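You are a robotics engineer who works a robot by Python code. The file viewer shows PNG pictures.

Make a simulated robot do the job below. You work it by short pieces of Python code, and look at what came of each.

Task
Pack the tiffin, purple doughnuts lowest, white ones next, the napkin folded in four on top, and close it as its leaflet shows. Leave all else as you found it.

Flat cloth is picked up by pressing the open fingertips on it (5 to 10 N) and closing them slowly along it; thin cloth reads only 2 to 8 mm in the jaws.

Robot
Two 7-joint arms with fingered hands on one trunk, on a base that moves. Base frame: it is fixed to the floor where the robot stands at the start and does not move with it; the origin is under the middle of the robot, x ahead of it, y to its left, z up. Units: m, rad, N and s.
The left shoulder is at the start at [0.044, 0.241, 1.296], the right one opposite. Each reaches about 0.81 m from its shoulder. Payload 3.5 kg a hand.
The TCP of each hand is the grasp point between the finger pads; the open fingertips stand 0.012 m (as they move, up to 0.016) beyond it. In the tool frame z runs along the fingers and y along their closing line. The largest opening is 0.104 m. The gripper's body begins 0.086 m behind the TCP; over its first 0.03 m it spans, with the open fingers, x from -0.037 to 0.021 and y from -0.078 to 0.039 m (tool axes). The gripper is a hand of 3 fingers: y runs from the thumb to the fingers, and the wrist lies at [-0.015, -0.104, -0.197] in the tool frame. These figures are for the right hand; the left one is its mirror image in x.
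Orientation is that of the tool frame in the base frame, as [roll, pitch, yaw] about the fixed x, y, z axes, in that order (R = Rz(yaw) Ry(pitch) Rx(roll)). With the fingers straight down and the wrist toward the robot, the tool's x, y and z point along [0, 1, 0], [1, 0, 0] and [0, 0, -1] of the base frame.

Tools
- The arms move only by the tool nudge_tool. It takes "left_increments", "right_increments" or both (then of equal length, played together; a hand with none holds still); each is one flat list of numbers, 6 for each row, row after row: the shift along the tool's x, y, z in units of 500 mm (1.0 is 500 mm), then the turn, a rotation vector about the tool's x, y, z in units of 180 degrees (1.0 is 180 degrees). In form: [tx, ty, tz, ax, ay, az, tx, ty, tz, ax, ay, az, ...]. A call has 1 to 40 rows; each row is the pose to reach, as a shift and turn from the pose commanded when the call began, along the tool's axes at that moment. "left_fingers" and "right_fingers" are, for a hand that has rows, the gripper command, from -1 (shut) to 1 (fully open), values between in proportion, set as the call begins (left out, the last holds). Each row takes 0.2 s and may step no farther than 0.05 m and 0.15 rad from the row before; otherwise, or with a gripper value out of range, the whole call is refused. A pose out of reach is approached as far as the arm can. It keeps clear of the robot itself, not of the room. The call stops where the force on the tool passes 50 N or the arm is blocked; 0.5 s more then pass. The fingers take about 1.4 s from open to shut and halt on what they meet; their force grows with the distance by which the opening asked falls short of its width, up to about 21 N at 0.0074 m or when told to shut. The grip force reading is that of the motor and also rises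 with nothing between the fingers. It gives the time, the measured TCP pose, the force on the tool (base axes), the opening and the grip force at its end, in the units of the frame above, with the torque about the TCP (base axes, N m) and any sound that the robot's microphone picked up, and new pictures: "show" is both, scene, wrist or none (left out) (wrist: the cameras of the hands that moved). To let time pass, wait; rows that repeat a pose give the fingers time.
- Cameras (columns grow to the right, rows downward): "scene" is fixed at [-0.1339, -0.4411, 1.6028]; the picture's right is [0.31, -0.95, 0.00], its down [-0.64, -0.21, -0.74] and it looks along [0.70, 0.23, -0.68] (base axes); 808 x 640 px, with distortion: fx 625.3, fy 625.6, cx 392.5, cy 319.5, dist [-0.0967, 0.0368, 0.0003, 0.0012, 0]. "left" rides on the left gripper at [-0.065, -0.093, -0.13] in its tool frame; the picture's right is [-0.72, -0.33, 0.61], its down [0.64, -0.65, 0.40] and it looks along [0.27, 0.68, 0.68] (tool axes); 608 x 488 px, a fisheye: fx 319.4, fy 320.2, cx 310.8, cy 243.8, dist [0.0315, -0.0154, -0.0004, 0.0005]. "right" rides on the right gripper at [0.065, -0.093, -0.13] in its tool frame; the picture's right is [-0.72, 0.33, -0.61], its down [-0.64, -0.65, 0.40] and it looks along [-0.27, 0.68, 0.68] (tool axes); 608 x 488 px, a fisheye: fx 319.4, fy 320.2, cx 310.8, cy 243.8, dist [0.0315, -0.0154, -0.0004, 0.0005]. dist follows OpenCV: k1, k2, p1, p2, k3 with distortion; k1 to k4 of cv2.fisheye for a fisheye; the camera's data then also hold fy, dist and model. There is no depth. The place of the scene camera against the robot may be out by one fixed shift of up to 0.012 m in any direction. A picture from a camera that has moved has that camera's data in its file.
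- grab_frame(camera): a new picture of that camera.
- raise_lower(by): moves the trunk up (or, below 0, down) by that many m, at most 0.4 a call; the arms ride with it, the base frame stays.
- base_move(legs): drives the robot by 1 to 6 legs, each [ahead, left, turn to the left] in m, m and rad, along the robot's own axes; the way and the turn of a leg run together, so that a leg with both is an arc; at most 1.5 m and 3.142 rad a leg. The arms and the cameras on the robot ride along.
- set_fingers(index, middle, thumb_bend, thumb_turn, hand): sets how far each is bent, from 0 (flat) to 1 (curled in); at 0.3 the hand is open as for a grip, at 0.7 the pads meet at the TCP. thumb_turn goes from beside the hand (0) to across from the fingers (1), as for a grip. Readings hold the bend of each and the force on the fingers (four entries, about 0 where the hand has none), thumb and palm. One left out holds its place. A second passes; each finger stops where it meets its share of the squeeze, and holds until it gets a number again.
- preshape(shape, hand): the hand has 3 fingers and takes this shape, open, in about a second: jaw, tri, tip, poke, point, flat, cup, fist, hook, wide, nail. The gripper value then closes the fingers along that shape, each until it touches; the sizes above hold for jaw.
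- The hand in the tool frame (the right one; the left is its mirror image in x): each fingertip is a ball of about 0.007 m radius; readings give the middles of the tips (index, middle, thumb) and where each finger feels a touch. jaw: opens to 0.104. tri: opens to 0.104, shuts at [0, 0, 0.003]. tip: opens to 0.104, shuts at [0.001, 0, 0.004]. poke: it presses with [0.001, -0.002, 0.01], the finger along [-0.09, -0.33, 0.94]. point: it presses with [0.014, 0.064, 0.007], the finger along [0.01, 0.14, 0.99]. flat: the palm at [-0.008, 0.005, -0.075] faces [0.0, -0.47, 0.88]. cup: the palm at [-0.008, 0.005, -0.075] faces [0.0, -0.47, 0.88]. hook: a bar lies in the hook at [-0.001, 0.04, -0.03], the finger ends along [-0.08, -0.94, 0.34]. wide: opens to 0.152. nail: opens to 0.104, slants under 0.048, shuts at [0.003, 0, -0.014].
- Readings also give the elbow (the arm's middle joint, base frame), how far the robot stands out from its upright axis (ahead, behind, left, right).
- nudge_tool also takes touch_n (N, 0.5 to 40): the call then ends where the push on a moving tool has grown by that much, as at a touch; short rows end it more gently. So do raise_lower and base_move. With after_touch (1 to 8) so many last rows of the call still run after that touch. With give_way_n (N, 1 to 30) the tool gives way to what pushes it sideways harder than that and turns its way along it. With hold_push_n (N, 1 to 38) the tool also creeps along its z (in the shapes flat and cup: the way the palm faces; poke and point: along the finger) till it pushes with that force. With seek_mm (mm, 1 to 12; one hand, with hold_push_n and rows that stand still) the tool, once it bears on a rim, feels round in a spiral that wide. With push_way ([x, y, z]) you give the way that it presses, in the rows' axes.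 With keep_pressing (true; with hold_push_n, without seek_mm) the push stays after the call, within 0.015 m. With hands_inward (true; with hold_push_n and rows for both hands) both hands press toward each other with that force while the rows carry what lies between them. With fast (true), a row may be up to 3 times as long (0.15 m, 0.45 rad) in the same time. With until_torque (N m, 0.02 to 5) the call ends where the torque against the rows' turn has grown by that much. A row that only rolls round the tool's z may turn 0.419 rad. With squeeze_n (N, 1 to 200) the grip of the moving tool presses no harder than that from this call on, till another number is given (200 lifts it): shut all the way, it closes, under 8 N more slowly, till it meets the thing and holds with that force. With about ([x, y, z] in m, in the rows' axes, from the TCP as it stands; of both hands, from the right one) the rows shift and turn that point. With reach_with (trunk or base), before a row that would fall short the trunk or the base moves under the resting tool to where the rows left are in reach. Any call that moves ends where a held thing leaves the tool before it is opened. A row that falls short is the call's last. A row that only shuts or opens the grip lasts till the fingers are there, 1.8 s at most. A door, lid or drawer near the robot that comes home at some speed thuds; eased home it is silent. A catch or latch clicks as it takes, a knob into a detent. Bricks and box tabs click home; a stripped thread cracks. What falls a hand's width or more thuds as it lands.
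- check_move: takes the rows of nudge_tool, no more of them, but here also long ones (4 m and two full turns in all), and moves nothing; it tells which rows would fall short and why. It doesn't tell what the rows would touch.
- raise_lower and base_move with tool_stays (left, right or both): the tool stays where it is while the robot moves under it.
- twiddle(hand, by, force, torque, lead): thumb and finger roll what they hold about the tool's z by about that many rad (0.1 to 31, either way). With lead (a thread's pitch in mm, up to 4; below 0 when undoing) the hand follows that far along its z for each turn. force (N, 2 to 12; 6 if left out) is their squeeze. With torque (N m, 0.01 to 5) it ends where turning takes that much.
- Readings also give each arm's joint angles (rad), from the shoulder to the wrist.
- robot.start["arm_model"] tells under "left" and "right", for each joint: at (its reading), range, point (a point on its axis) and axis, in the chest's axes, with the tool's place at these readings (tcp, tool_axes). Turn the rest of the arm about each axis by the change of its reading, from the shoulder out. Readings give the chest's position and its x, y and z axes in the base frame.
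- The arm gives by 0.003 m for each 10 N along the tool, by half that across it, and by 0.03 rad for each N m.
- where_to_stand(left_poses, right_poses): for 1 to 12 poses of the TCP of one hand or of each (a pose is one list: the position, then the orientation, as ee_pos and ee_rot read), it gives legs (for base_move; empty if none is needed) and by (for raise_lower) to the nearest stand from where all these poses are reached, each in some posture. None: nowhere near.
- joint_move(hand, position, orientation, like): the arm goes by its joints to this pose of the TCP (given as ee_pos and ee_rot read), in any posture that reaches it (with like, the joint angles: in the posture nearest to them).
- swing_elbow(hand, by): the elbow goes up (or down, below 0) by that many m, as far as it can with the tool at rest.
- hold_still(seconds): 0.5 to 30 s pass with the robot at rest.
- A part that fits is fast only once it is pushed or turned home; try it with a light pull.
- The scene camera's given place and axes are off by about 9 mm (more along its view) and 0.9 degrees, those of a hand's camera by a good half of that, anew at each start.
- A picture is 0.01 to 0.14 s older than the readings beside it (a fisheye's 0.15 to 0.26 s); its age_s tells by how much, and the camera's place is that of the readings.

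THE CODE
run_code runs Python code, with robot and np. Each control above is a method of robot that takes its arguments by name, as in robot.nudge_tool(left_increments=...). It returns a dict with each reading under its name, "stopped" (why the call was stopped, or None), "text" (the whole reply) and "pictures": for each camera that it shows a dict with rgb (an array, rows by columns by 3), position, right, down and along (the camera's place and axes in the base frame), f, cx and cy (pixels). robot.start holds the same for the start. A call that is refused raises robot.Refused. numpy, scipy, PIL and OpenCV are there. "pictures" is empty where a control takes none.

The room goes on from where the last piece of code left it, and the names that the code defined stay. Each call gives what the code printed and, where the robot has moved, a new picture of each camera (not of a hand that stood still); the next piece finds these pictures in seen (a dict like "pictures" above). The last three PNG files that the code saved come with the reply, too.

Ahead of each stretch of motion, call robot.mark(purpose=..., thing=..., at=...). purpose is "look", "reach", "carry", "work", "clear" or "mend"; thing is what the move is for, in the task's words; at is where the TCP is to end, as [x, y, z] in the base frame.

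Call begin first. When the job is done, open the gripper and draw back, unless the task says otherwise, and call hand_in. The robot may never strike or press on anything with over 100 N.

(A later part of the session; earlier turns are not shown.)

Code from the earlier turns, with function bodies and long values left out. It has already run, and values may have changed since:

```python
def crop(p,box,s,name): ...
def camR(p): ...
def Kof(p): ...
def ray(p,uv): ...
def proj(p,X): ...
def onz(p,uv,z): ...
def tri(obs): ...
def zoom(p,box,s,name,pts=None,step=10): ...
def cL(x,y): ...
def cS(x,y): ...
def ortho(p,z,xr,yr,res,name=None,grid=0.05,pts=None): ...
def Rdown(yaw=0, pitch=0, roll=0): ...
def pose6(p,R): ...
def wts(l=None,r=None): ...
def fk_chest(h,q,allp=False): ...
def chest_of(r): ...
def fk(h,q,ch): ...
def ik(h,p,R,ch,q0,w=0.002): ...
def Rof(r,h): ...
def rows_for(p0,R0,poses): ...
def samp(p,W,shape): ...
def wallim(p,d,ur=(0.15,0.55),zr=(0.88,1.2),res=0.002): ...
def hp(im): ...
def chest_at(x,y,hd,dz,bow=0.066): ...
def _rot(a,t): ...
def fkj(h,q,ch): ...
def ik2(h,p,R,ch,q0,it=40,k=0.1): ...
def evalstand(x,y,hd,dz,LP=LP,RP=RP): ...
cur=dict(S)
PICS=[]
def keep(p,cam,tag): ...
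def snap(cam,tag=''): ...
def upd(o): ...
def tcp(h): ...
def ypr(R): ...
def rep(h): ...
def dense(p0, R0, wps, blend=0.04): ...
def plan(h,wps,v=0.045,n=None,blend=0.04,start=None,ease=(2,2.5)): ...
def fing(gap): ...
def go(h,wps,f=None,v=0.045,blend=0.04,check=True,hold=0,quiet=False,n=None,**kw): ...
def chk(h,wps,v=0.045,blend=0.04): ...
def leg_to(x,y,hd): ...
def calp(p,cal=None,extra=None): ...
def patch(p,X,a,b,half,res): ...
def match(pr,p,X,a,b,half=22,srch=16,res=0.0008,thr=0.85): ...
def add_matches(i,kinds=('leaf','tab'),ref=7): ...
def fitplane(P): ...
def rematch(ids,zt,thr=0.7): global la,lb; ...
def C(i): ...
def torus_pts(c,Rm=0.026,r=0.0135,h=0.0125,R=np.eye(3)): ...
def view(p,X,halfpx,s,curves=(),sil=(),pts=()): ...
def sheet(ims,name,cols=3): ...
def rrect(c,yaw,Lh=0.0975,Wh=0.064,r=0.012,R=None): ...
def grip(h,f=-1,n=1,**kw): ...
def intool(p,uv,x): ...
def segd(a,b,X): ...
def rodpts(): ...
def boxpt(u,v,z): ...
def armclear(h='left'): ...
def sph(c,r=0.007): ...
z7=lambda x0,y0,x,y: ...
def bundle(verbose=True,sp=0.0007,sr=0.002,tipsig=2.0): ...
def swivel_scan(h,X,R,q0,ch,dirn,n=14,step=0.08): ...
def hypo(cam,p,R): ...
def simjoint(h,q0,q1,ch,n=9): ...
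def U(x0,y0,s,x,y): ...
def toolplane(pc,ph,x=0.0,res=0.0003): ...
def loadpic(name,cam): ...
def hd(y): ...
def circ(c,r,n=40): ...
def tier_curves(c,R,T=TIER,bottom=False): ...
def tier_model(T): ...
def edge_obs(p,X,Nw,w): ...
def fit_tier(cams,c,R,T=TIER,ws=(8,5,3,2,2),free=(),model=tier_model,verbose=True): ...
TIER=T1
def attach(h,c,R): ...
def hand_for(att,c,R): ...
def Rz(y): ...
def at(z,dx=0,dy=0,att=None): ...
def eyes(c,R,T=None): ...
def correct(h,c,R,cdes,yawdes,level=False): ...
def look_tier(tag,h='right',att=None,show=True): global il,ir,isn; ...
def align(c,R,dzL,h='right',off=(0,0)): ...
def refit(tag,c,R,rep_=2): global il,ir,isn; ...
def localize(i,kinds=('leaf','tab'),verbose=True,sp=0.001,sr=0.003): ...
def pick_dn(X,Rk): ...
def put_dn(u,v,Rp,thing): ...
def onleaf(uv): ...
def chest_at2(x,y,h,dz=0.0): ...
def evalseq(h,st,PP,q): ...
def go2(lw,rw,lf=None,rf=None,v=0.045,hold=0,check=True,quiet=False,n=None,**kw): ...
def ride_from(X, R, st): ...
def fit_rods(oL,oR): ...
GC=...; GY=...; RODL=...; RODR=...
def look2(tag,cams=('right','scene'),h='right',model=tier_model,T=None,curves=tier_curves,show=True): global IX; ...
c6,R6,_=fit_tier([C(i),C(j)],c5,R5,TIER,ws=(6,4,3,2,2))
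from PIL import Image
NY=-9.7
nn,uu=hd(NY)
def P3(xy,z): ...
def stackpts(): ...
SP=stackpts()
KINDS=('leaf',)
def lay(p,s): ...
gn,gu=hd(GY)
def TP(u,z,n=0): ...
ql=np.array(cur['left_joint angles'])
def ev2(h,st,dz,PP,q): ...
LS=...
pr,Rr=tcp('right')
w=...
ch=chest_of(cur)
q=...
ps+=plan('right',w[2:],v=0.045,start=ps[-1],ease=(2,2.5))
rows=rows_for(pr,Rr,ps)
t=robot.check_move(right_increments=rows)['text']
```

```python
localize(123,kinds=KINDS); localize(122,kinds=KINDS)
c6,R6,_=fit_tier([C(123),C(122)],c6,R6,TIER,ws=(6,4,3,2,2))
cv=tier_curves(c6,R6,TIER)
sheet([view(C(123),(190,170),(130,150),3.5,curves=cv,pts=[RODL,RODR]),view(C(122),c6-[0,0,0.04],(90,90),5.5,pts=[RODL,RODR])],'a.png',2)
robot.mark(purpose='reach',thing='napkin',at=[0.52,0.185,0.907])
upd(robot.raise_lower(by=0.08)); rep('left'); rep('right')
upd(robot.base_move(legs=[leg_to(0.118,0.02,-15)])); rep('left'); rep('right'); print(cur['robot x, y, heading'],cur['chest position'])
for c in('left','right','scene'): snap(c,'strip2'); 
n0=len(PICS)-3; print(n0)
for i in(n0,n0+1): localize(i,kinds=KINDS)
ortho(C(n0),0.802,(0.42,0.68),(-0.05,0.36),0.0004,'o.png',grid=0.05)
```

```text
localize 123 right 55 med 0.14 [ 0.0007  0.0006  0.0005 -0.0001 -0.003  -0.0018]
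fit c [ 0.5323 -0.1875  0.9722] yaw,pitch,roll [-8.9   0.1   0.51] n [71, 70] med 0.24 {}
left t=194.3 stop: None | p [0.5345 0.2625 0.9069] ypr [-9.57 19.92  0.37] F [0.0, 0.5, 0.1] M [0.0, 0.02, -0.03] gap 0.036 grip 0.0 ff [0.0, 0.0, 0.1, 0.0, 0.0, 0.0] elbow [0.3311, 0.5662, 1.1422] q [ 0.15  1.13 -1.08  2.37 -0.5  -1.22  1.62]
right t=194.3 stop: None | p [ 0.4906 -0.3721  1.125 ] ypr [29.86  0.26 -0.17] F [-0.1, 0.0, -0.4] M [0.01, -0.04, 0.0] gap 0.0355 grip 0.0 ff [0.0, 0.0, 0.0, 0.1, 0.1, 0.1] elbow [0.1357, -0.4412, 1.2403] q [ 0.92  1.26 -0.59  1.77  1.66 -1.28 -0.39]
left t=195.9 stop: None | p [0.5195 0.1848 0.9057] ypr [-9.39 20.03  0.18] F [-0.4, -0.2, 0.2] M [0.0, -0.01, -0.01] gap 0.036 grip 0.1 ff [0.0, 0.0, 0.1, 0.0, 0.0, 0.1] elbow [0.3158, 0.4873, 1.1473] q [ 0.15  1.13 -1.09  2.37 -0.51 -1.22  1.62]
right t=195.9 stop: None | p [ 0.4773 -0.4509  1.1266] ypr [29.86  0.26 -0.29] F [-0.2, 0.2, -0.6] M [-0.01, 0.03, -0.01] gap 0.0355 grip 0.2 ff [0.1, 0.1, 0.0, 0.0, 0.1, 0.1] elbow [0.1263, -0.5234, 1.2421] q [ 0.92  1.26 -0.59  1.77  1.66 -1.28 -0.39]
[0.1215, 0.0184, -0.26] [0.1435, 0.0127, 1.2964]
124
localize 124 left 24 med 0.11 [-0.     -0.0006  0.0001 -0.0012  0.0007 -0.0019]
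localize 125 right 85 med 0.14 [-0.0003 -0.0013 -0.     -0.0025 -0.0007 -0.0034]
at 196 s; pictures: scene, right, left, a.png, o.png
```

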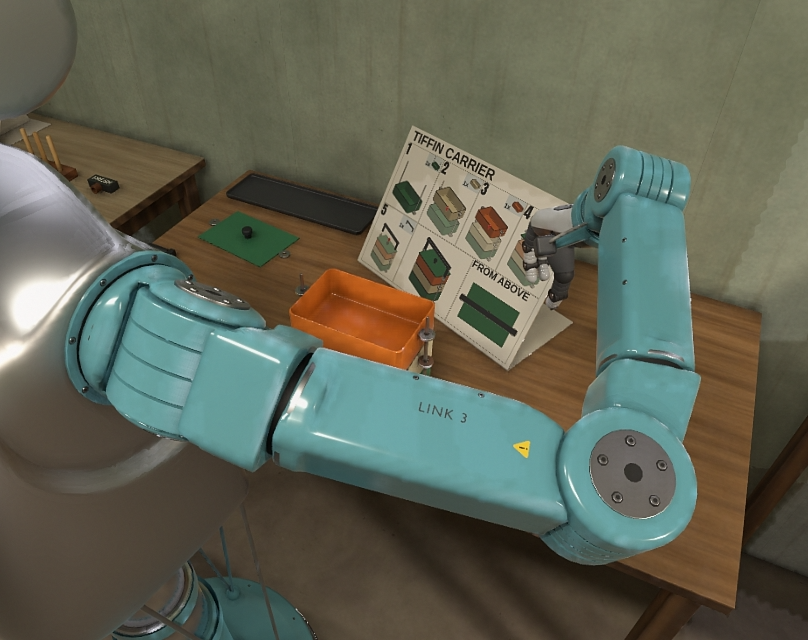

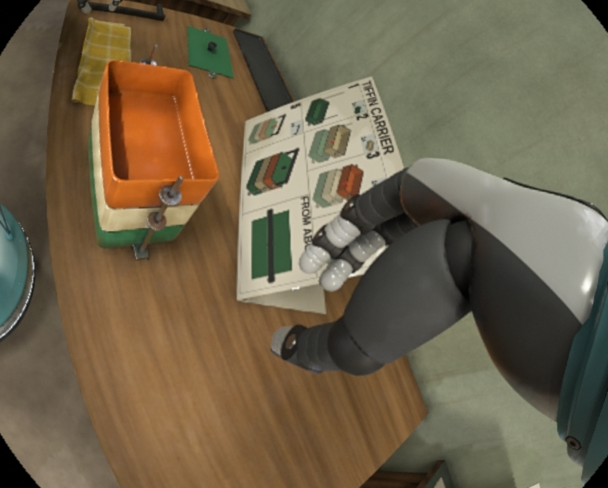

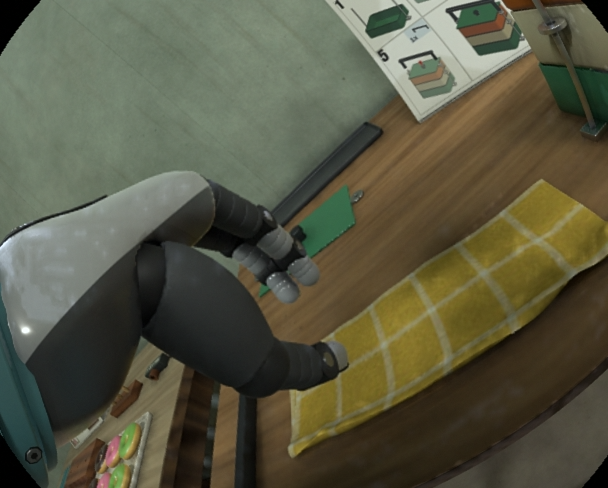

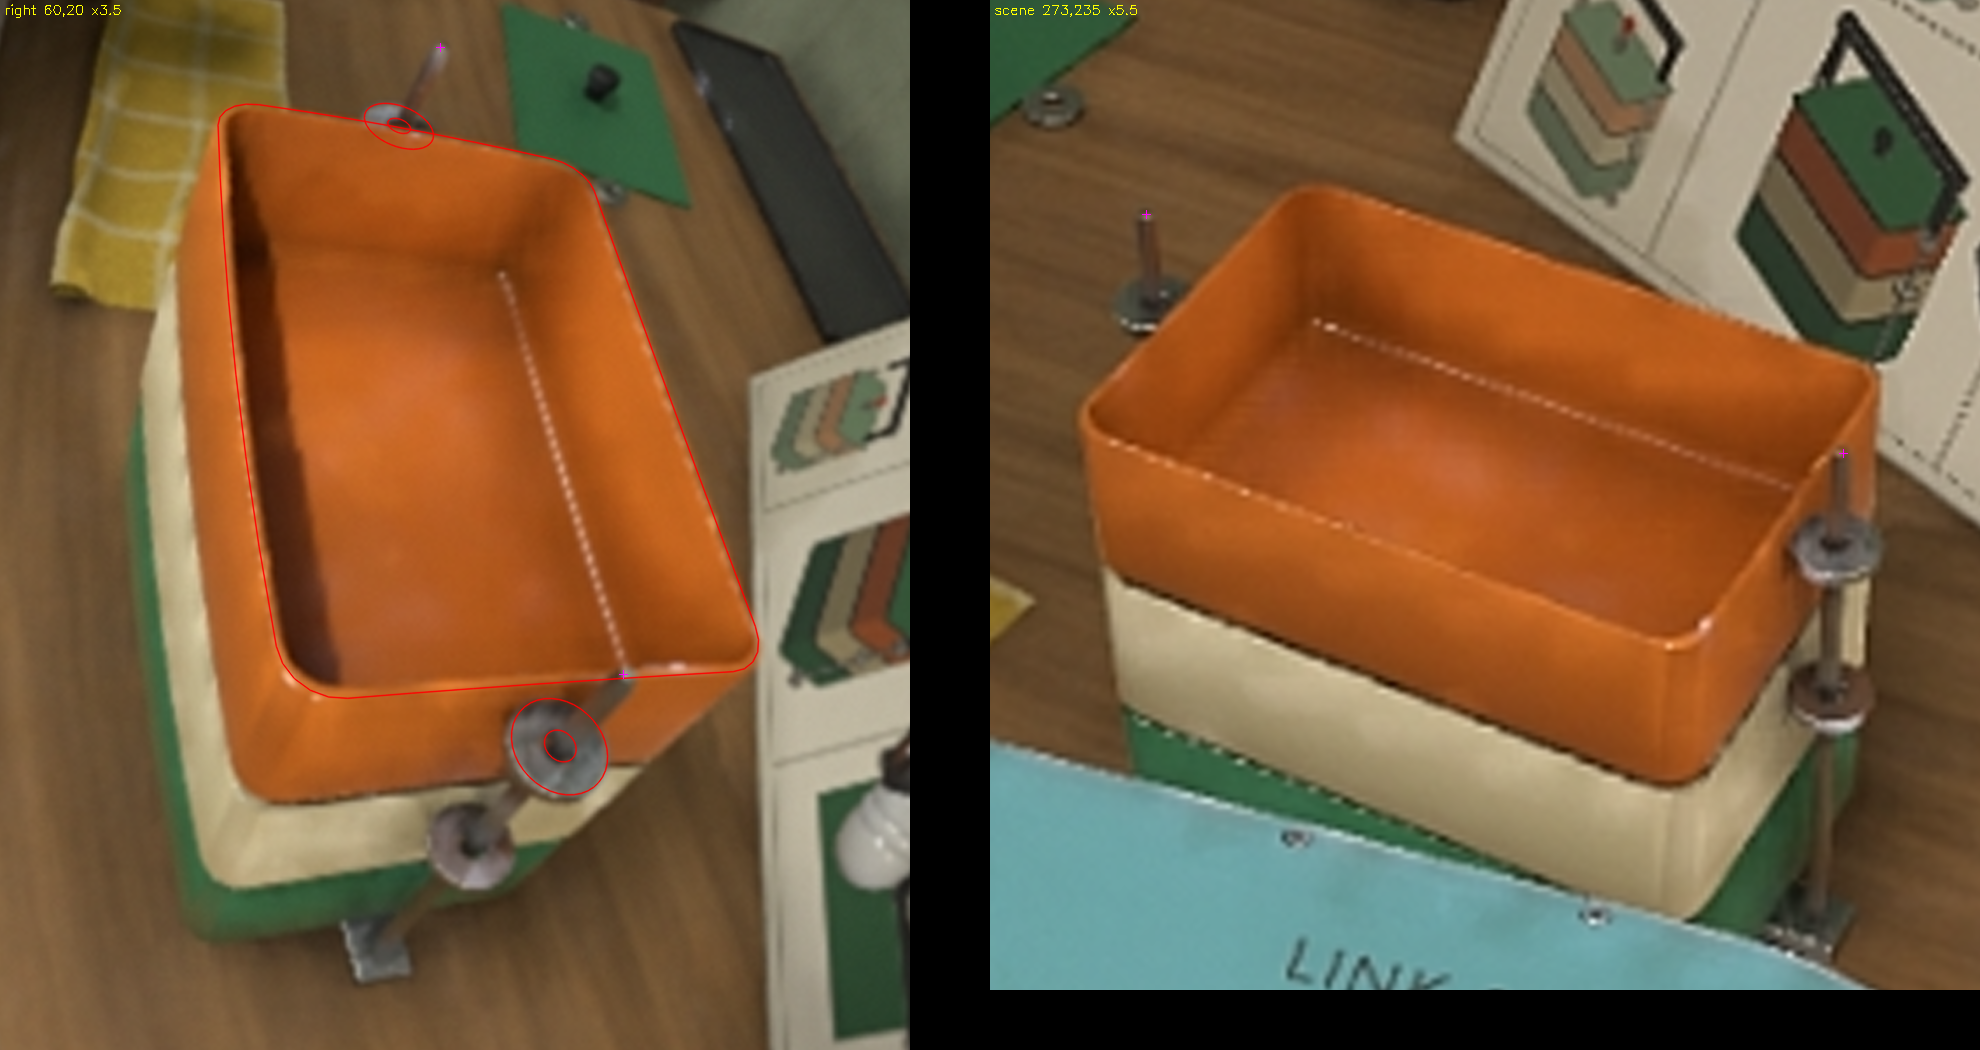

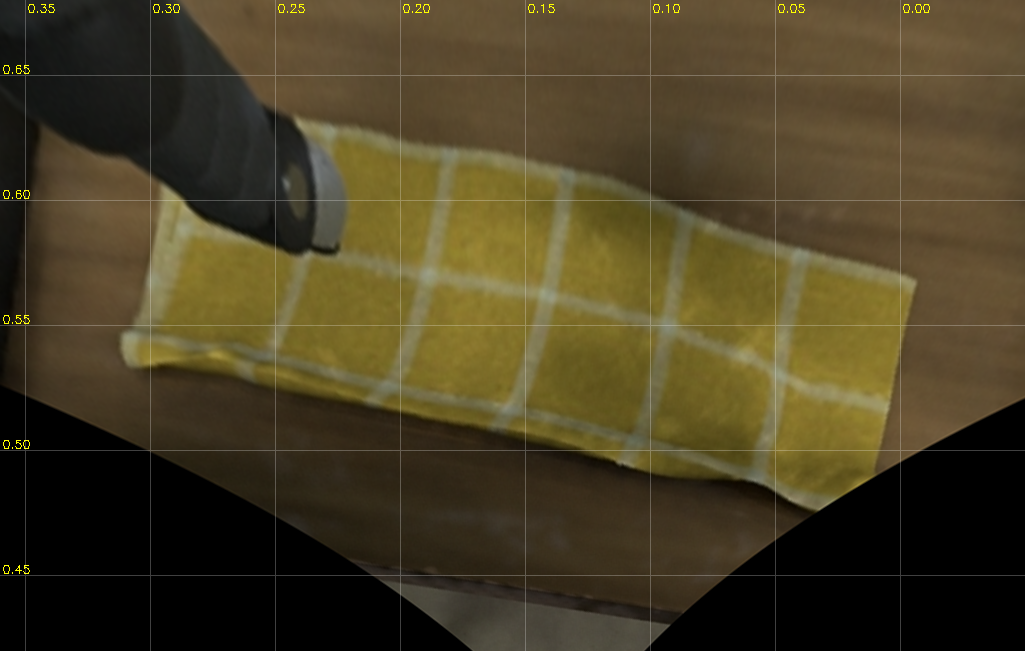

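```python
NM=np.array([0.559,0.146]); RM=Rdown(-103,0.3,0)
robot.mark(purpose='reach',thing='napkin',at=[0.559,0.146,0.84])
go('left',[(np.array([0.555,0.16,0.885]),Rdown(-65,5,0)),(P3(NM,0.84),RM)],f=fing(0.056),v=0.045)
snap('left','over strip'); i=len(PICS)-1; localize(i,kinds=KINDS); print(i,cur['left_fingertips'])
ortho(C(i),0.802,(0.45,0.68),(-0.03,0.33),0.0004,'o.png',grid=0.05,pts=[NM])
```

```text
left t=199.4 stop: None | p [0.5592 0.1444 0.8418] ypr [-103.18    0.26    0.11] F [0.1, -0.2, 0.0] M [0.01, 0.03, 0.01] gap 0.0539 grip 0.0 ff [0.1, 0.0, 0.0, 0.1, 0.1, 0.0] elbow [0.4435, 0.4228, 1.1914] q [ 1.1   0.97 -1.69  1.57  1.99 -0.7  -1.34]
    ["left joints allow a turn about the tool's z of: [2.443, -0.349]"]
localize 127 left 28 med 0.13 [ 0.0006  0.0006 -0.001   0.0028  0.0044  0.0042]
127 [[-0.0061, 0.0353, 0.0038], [0.0108, 0.0352, 0.0034], [0.0001, -0.0364, 0.0034]]
at 199 s; pictures: scene, left, o.png
```

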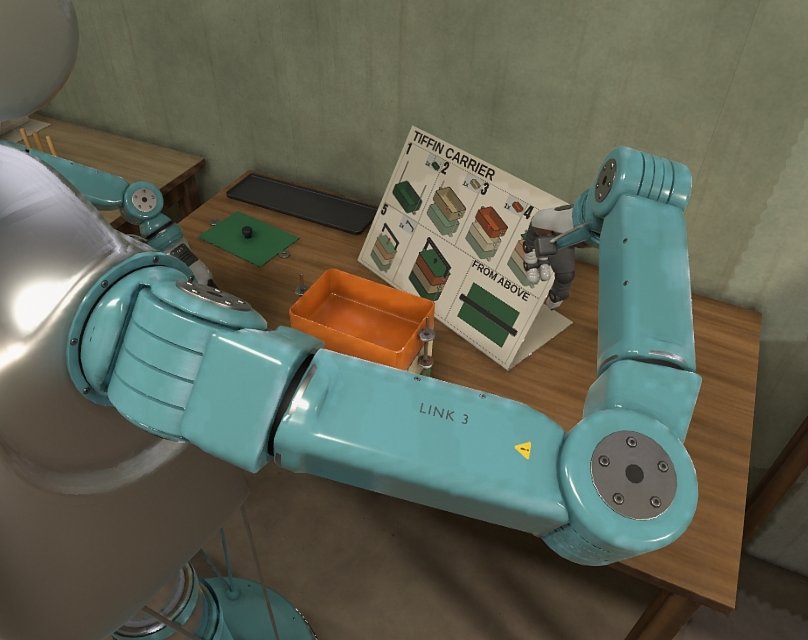

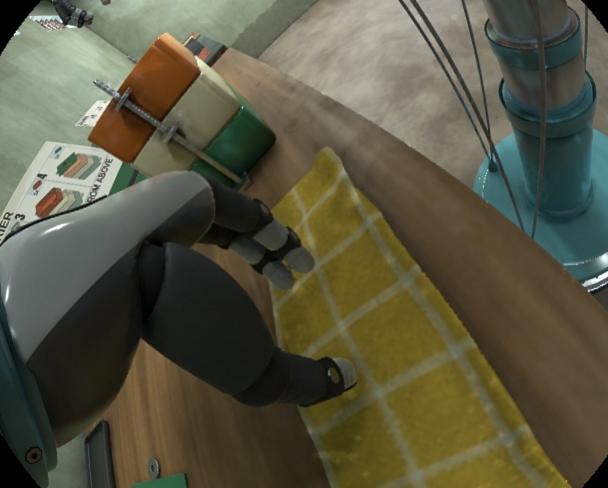

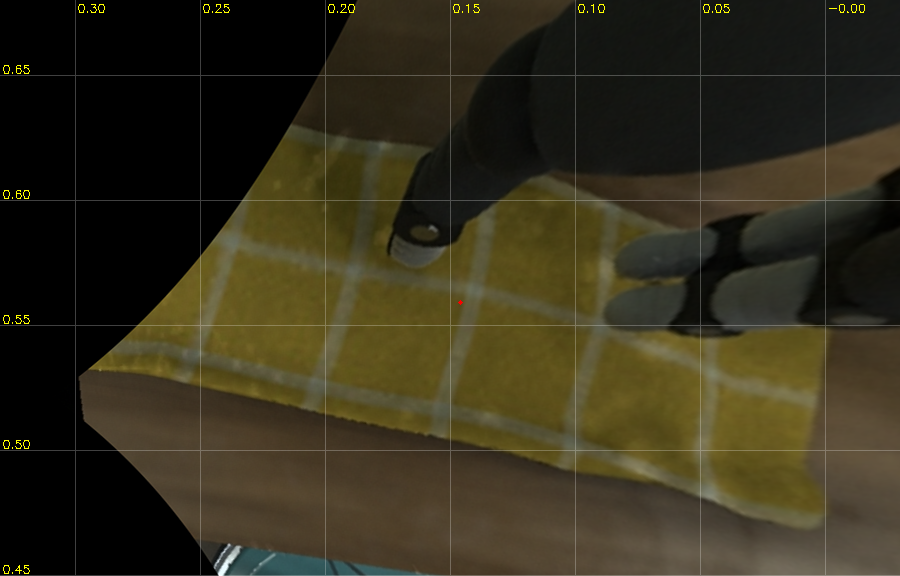

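```python
NM=np.array([0.558,0.146]); RM=Rdown(-103,0.4,0)
robot.mark(purpose='work',thing='napkin, second fold',at=[0.558,0.146,0.812])
go('left',[(P3(NM,0.8145),RM)],n=3,quiet=True)
o=upd(robot.nudge_tool(left_increments=[0.0]*24,hold_push_n=9)); rep('left'); print(cur['left_touch'],cur['left_fingertips'])
```

```text
left t=201.3 stop: None | p [0.5571 0.1474 0.8128] ypr [-103.06    0.49    0.  ] F [-1.1, 0.7, 10.7] M [0.24, -0.06, 0.02] gap 0.0547 grip 0.0 ff [0.0, 0.1, 0.0, 0.0, 0.0, 0.0] elbow [0.4428, 0.4127, 1.1727] q [ 1.02  0.92 -1.66  1.47  2.02 -0.69 -1.43]
    ["left joints allow a turn about the tool's z of: [2.443, -0.349]"]
[None, None, [-0.0025, -0.0159, 0.0128]] [[-0.0061, 0.0353, 0.0038], [0.0108, 0.0352, 0.0034], [0.0001, -0.0364, 0.0034]]
at 201 s; pictures: scene, left
```

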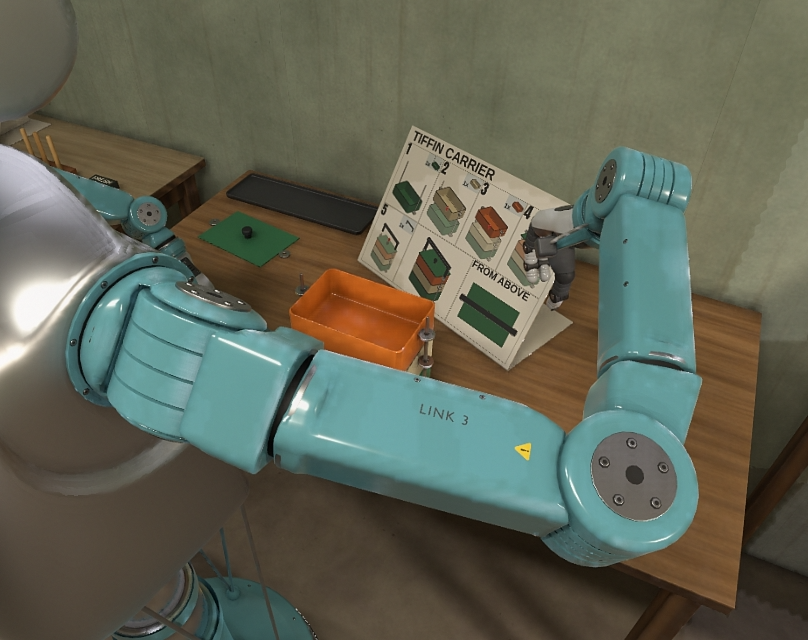

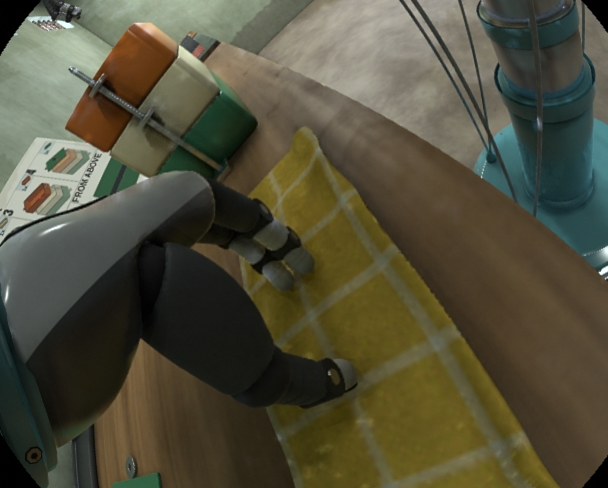

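```python
o=upd(robot.nudge_tool(left_increments=[0,0,0,0.6/180,0,0]*7,left_fingers=-1,hold_push_n=8,squeeze_n=7.5)); rep('left'); print(cur['left_fingertips'])
snap('left','pinch2a')
o=upd(robot.nudge_tool(left_increments=[0.0]*18,left_fingers=-1,hold_push_n=6,squeeze_n=18)); rep('left'); print(cur['left_fingertips'])
snap('left','pinch2'); snap('right','pinch2')
sheet([view(PICS[-3],(340,300),(150,150),3),view(PICS[-2],(340,300),(150,150),3),view(PICS[-1],(110,60),(50,50),9)],'a.png',2)
```

```text
left t=203.3 stop: None | p [0.5595 0.1448 0.8119] ypr [-102.95    0.32   -0.06] F [-0.9, -1.3, 9.5] M [-0.06, 0.06, -0.02] gap 0.0117 grip 0.1 ff [0.0, 0.0, 0.0, 0.0, 0.0, 0.1] elbow [0.4437, 0.4105, 1.1719] q [ 1.03  0.92 -1.66  1.47  2.01 -0.69 -1.42]
    ["left joints allow a turn about the tool's z of: [2.443, -0.349]"]
[[-0.0061, 0.0124, 0.0052], [0.0117, 0.012, 0.0037], [-0.0002, -0.0167, 0.0031]]
left t=204.3 stop: None | p [0.5577 0.1471 0.813 ] ypr [-102.83    0.09   -0.11] F [0.5, -0.6, 6.2] M [-0.01, 0.0, -0.04] gap 0.0 grip 18.1 ff [0.0, 0.0, 0.0, 0.0, 0.3, 0.1] elbow [0.4387, 0.4122, 1.1763] q [ 1.03  0.92 -1.66  1.48  2.   -0.68 -1.41]
    ["left joints allow a turn about the tool's z of: [2.443, -0.349]"]
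[[-0.0055, 0.0031, 0.004], [0.0106, 0.0028, 0.0037], [0.0012, -0.0113, 0.003]]
at 204 s; pictures: scene, left, a.png
```

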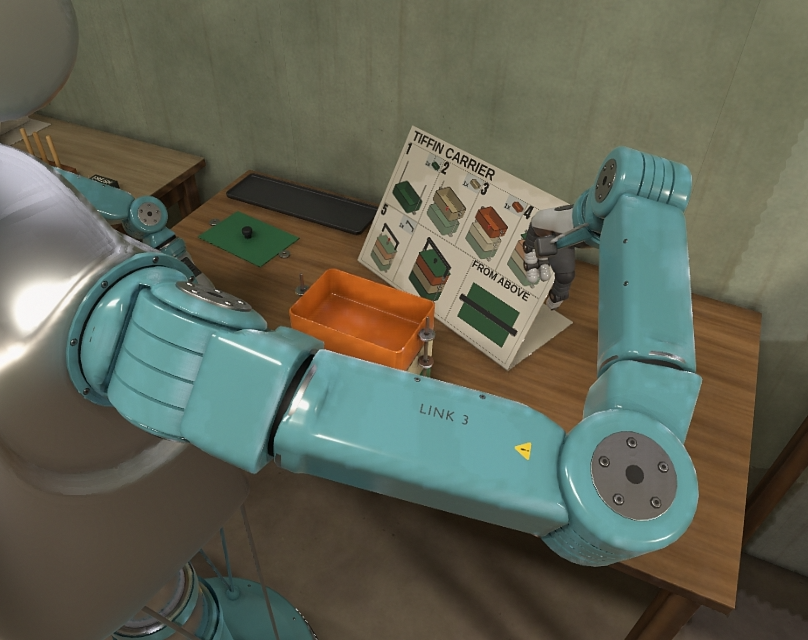

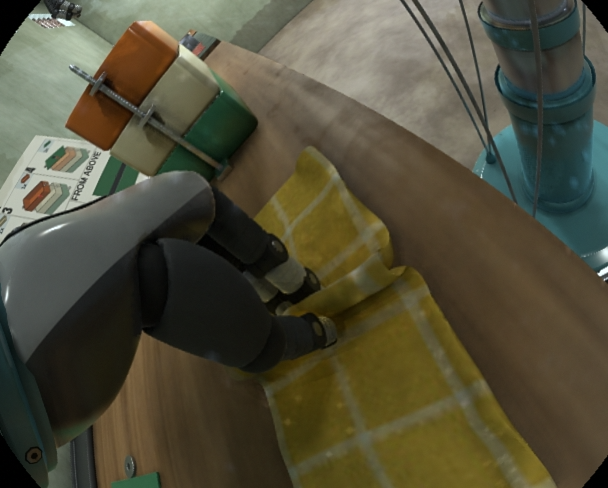

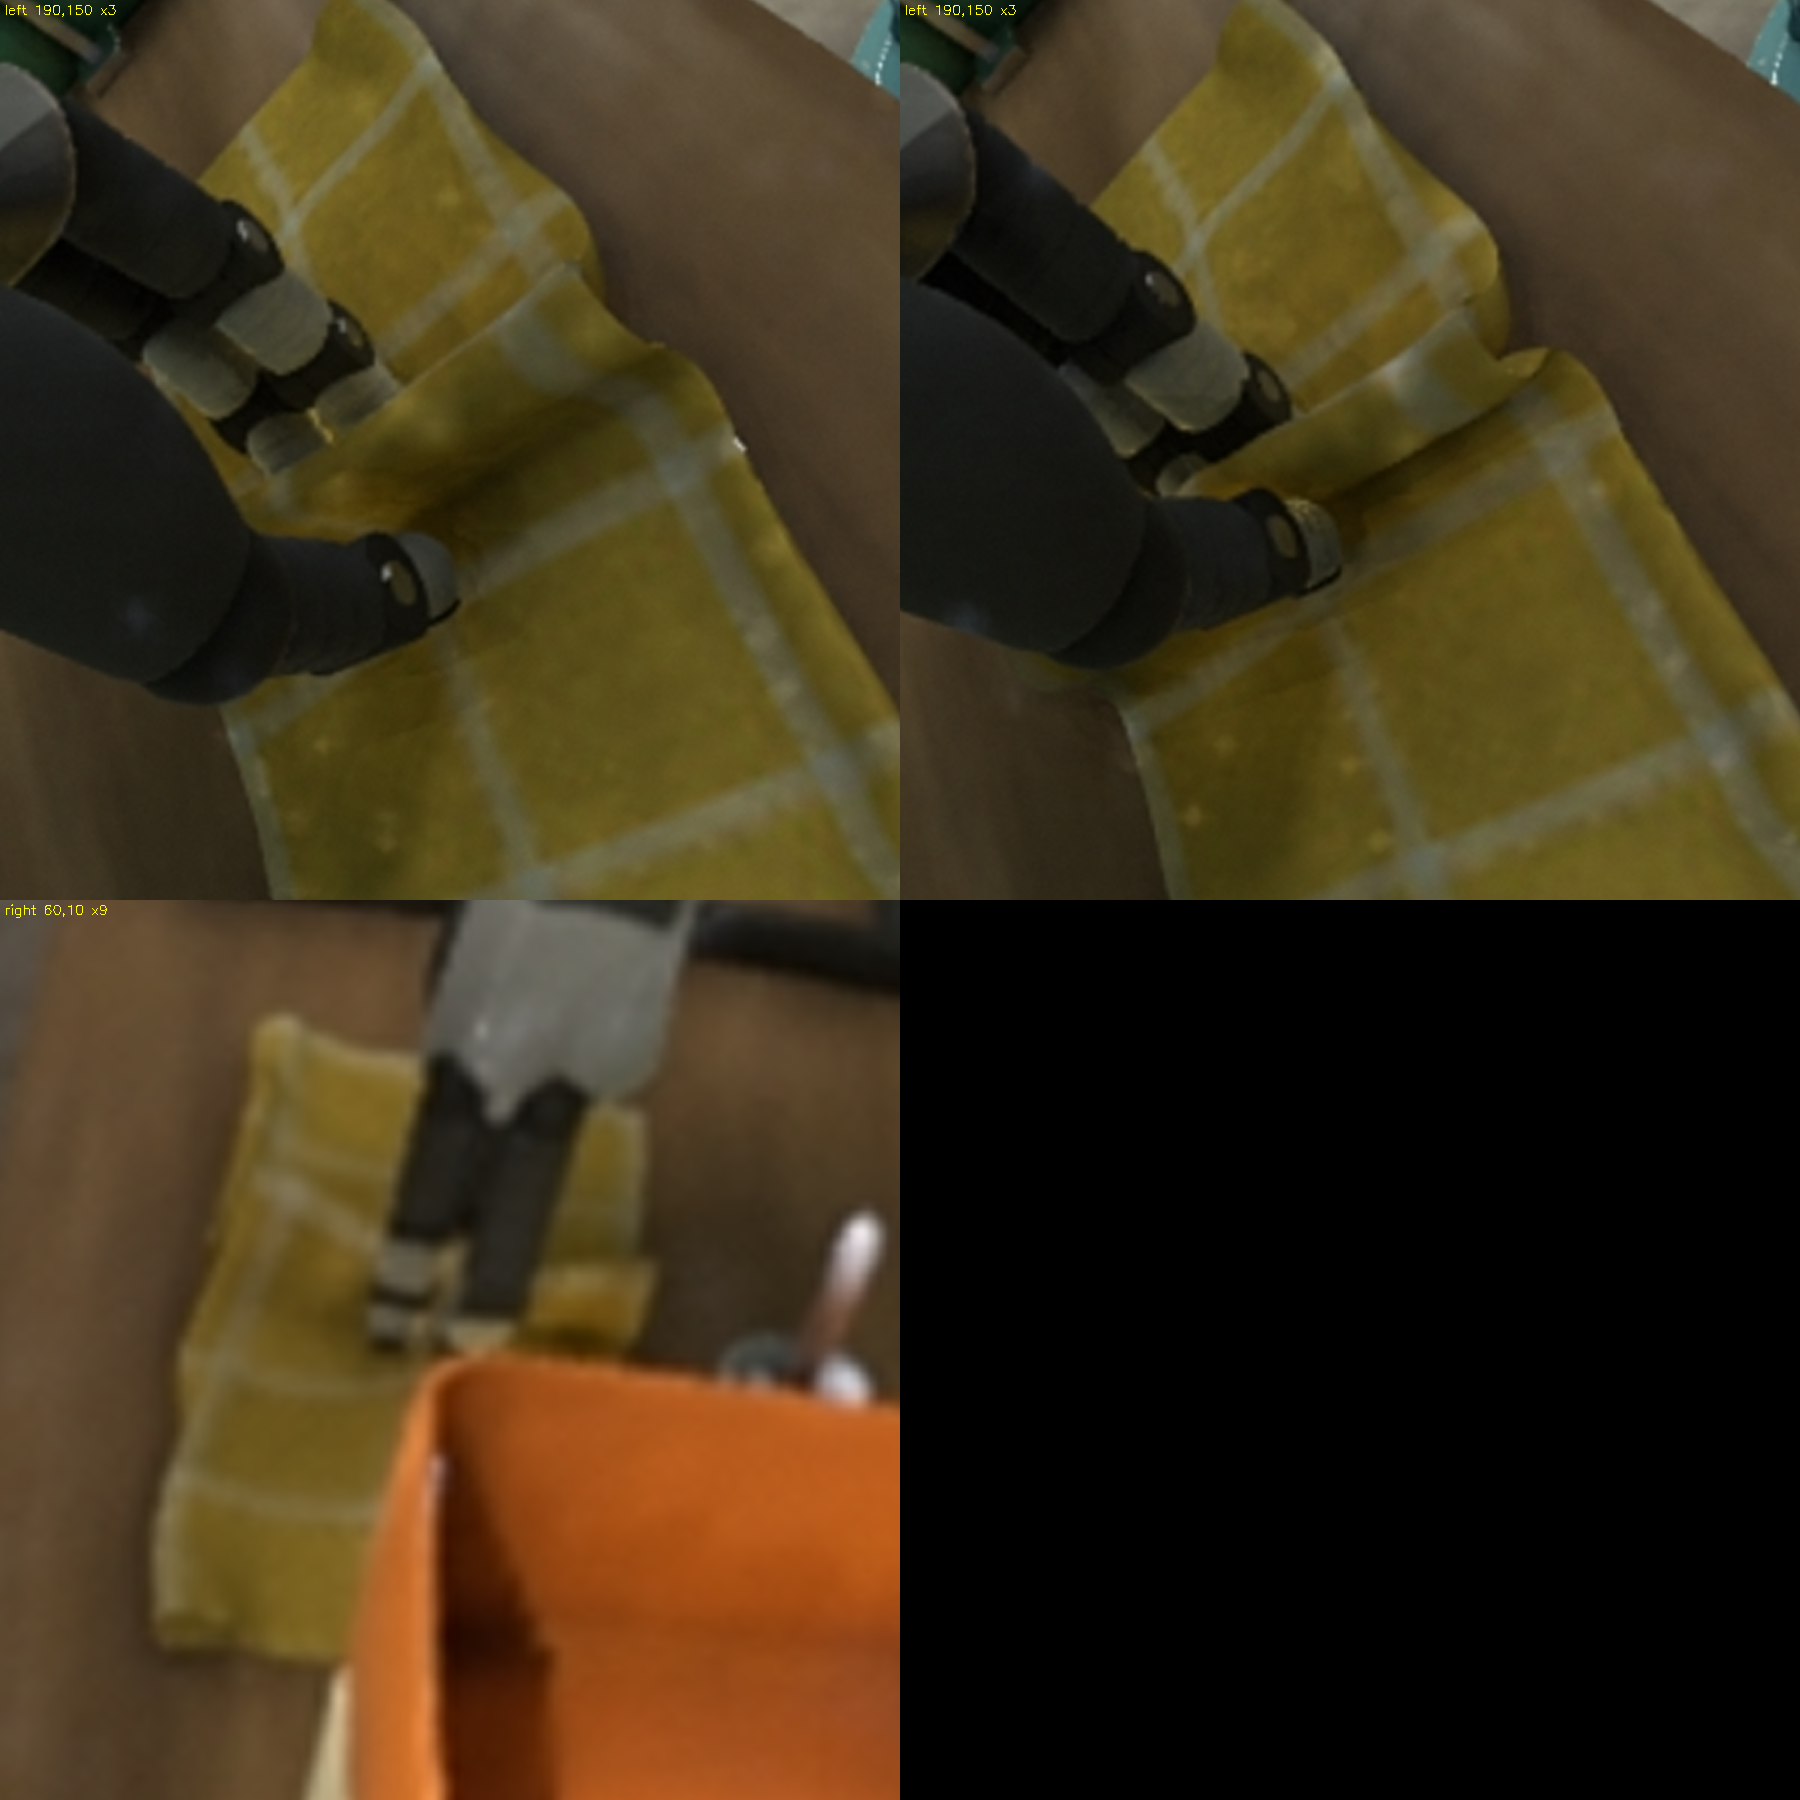

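```python
p,R=tcp('left')
robot.mark(purpose='work',thing='napkin, second fold',at=list(p+[0,0,0.165]))
go('left',[(p+[0,0,0.165],Rdown(-101,0,0))],v=0.02)
for c in('left','right','scene'): snap(c,'hang4')
n0=len(PICS)-3; print(n0); p,R=tcp('left')
sheet([view(PICS[n0],(340,300),(150,150),3),view(C(n0+1),p-[0,0,0.06],(70,70),6.4),view(C(n0+2),p-[0,0,0.06],(70,70),6.4)],'a.png',2)
```

```text
left t=207.0 stop: None | p [0.5589 0.1449 0.9761] ypr [-101.17   -0.09    0.11] F [-0.1, -0.1, -0.4] M [0.0, -0.01, 0.0] gap 0.0 grip 17.8 ff [0.0, 0.0, 0.0, 0.1, 0.1, 0.0] elbow [0.4271, 0.4572, 1.2481] q [ 1.33  1.15 -1.6   1.89  1.9  -0.89 -1.  ]
    ["left joints allow a turn about the tool's z of: [2.618, -3.142]"]
131
at 208 s; pictures: scene, left, a.png
```

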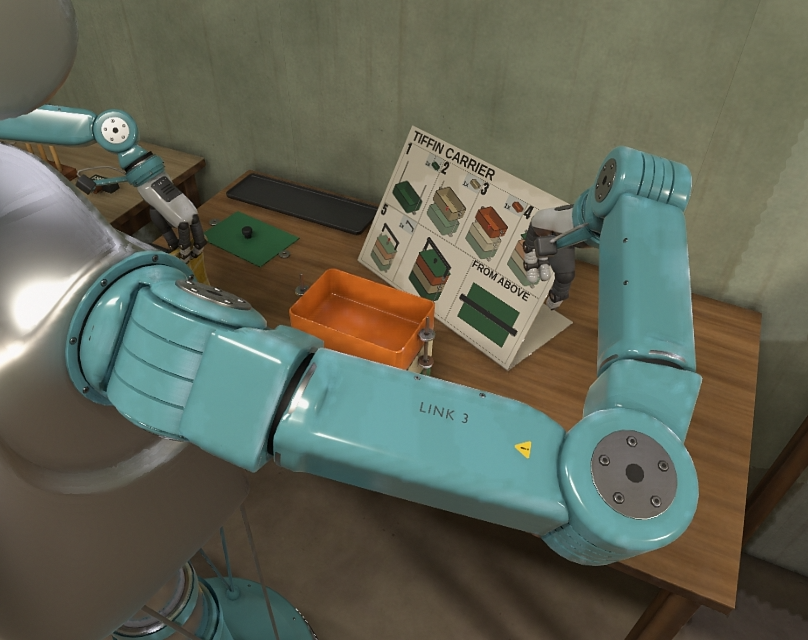

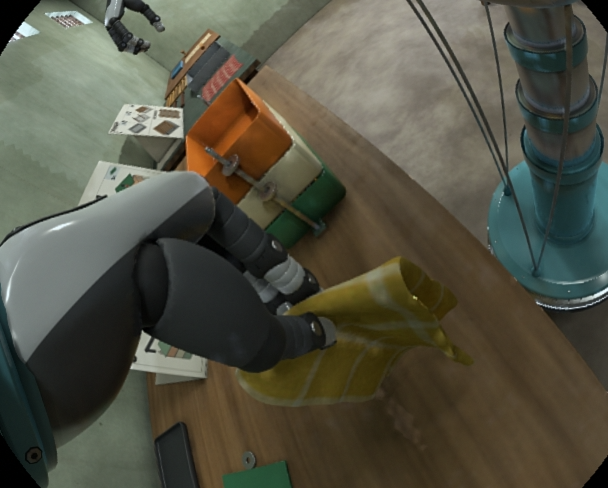

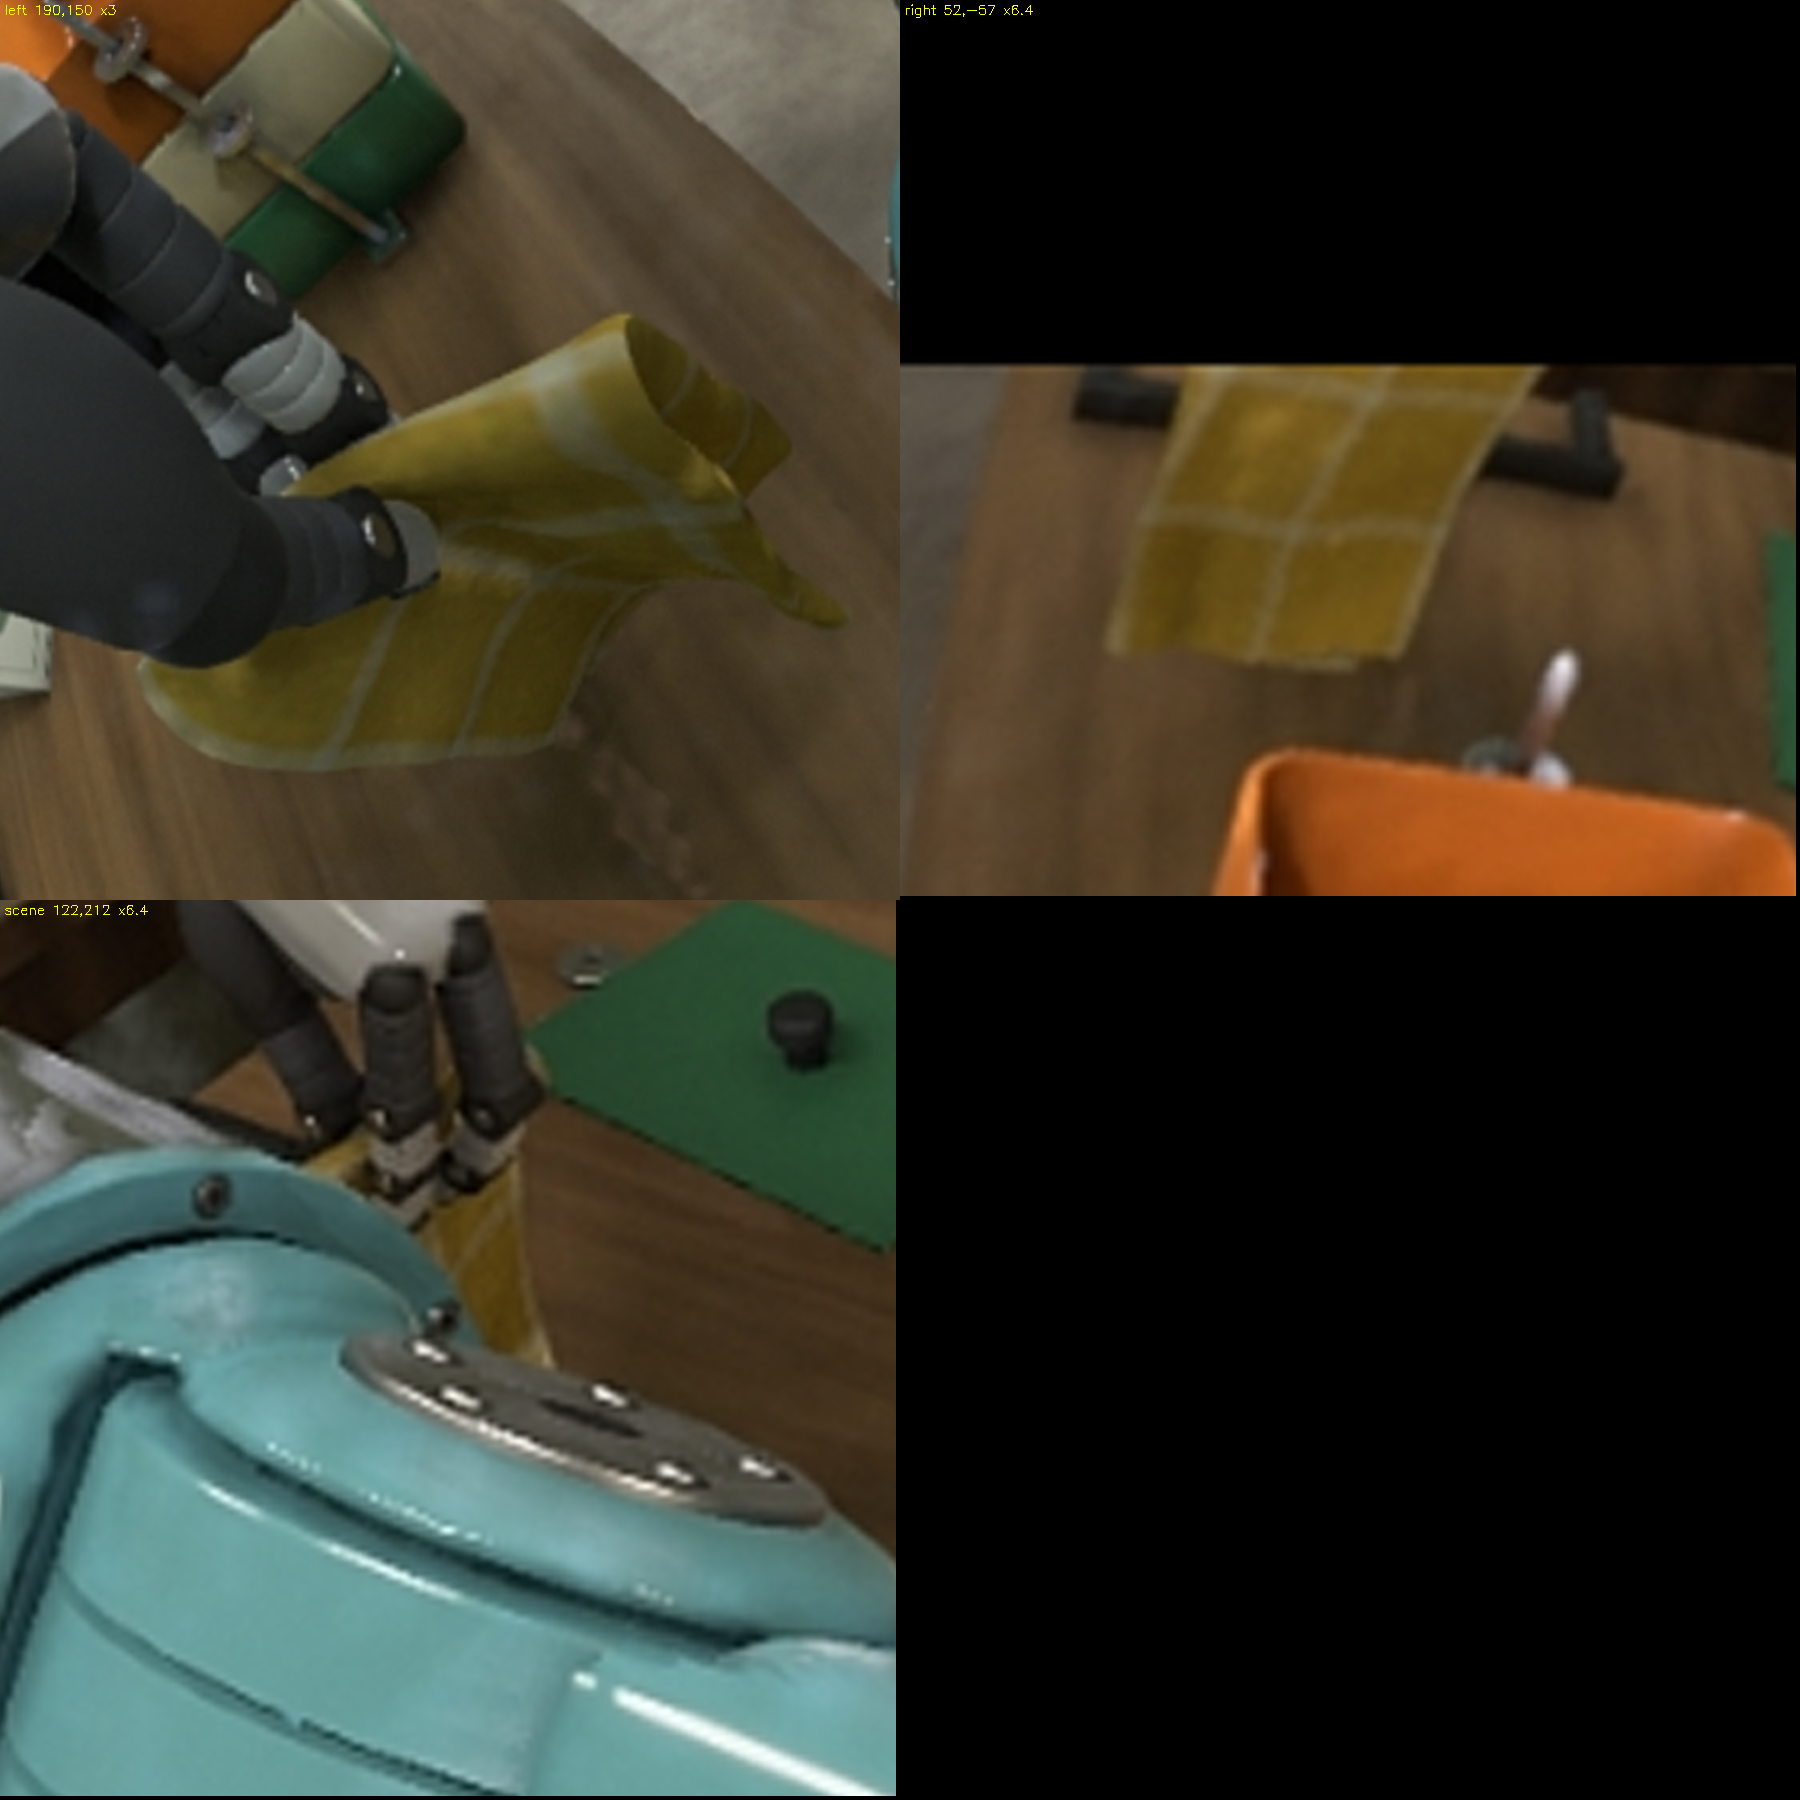

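```python
p,R=tcp('left'); HY=GY-90
X=TP(0.055,1.15)
robot.mark(purpose='carry',thing='napkin',at=list(TP(-0.05,0.94)))
go('left',[(np.array([0.557,0.07,1.15]),Rdown(HY,4,0),0.08),(TP(0.12,1.168),Rdown(HY,6,0),0.05),(X,Rdown(HY,6,0))],v=0.035,hold=2)
for c in('left','right','scene'): snap(c,'napkin over tier')
n0=len(PICS)-3; print(n0); p,R=tcp('left')
for i in(n0,n0+1): localize(i,kinds=KINDS)
fl=[rrect_ for rrect_ in tier_curves(c6,R6,TIER)]
sheet([view(C(n0),(380,300),(150,150),3,curves=fl),view(C(n0+1),(150,90),(90,90),5,curves=fl),view(C(n0+2),p-[0,0,0.1],(90,90),5,curves=fl)],'a.png',2)
```

```text
left t=211.0 stop: None | p [ 0.5411 -0.1314  1.1477] ypr [-99.28   5.82   0.  ] F [0.3, -0.2, -0.5] M [-0.01, -0.04, -0.02] gap 0.0 grip 17.9 ff [0.1, 0.0, 0.0, 0.0, 0.0, 0.0] elbow [0.526, 0.2634, 1.3186] q [ 1.72  0.43 -1.55  1.66  1.86 -0.9  -0.31]
    ["left joints allow a turn about the tool's z of: [1.571, -3.491]"]
134
localize 134 left 32 med 0.14 [-0.      0.0006  0.0002  0.0021 -0.0012  0.0007]
localize 135 right 81 med 0.12 [ 0.0006  0.0007  0.0004 -0.0019 -0.0024 -0.002 ]
at 212 s; pictures: scene, left, a.png
```

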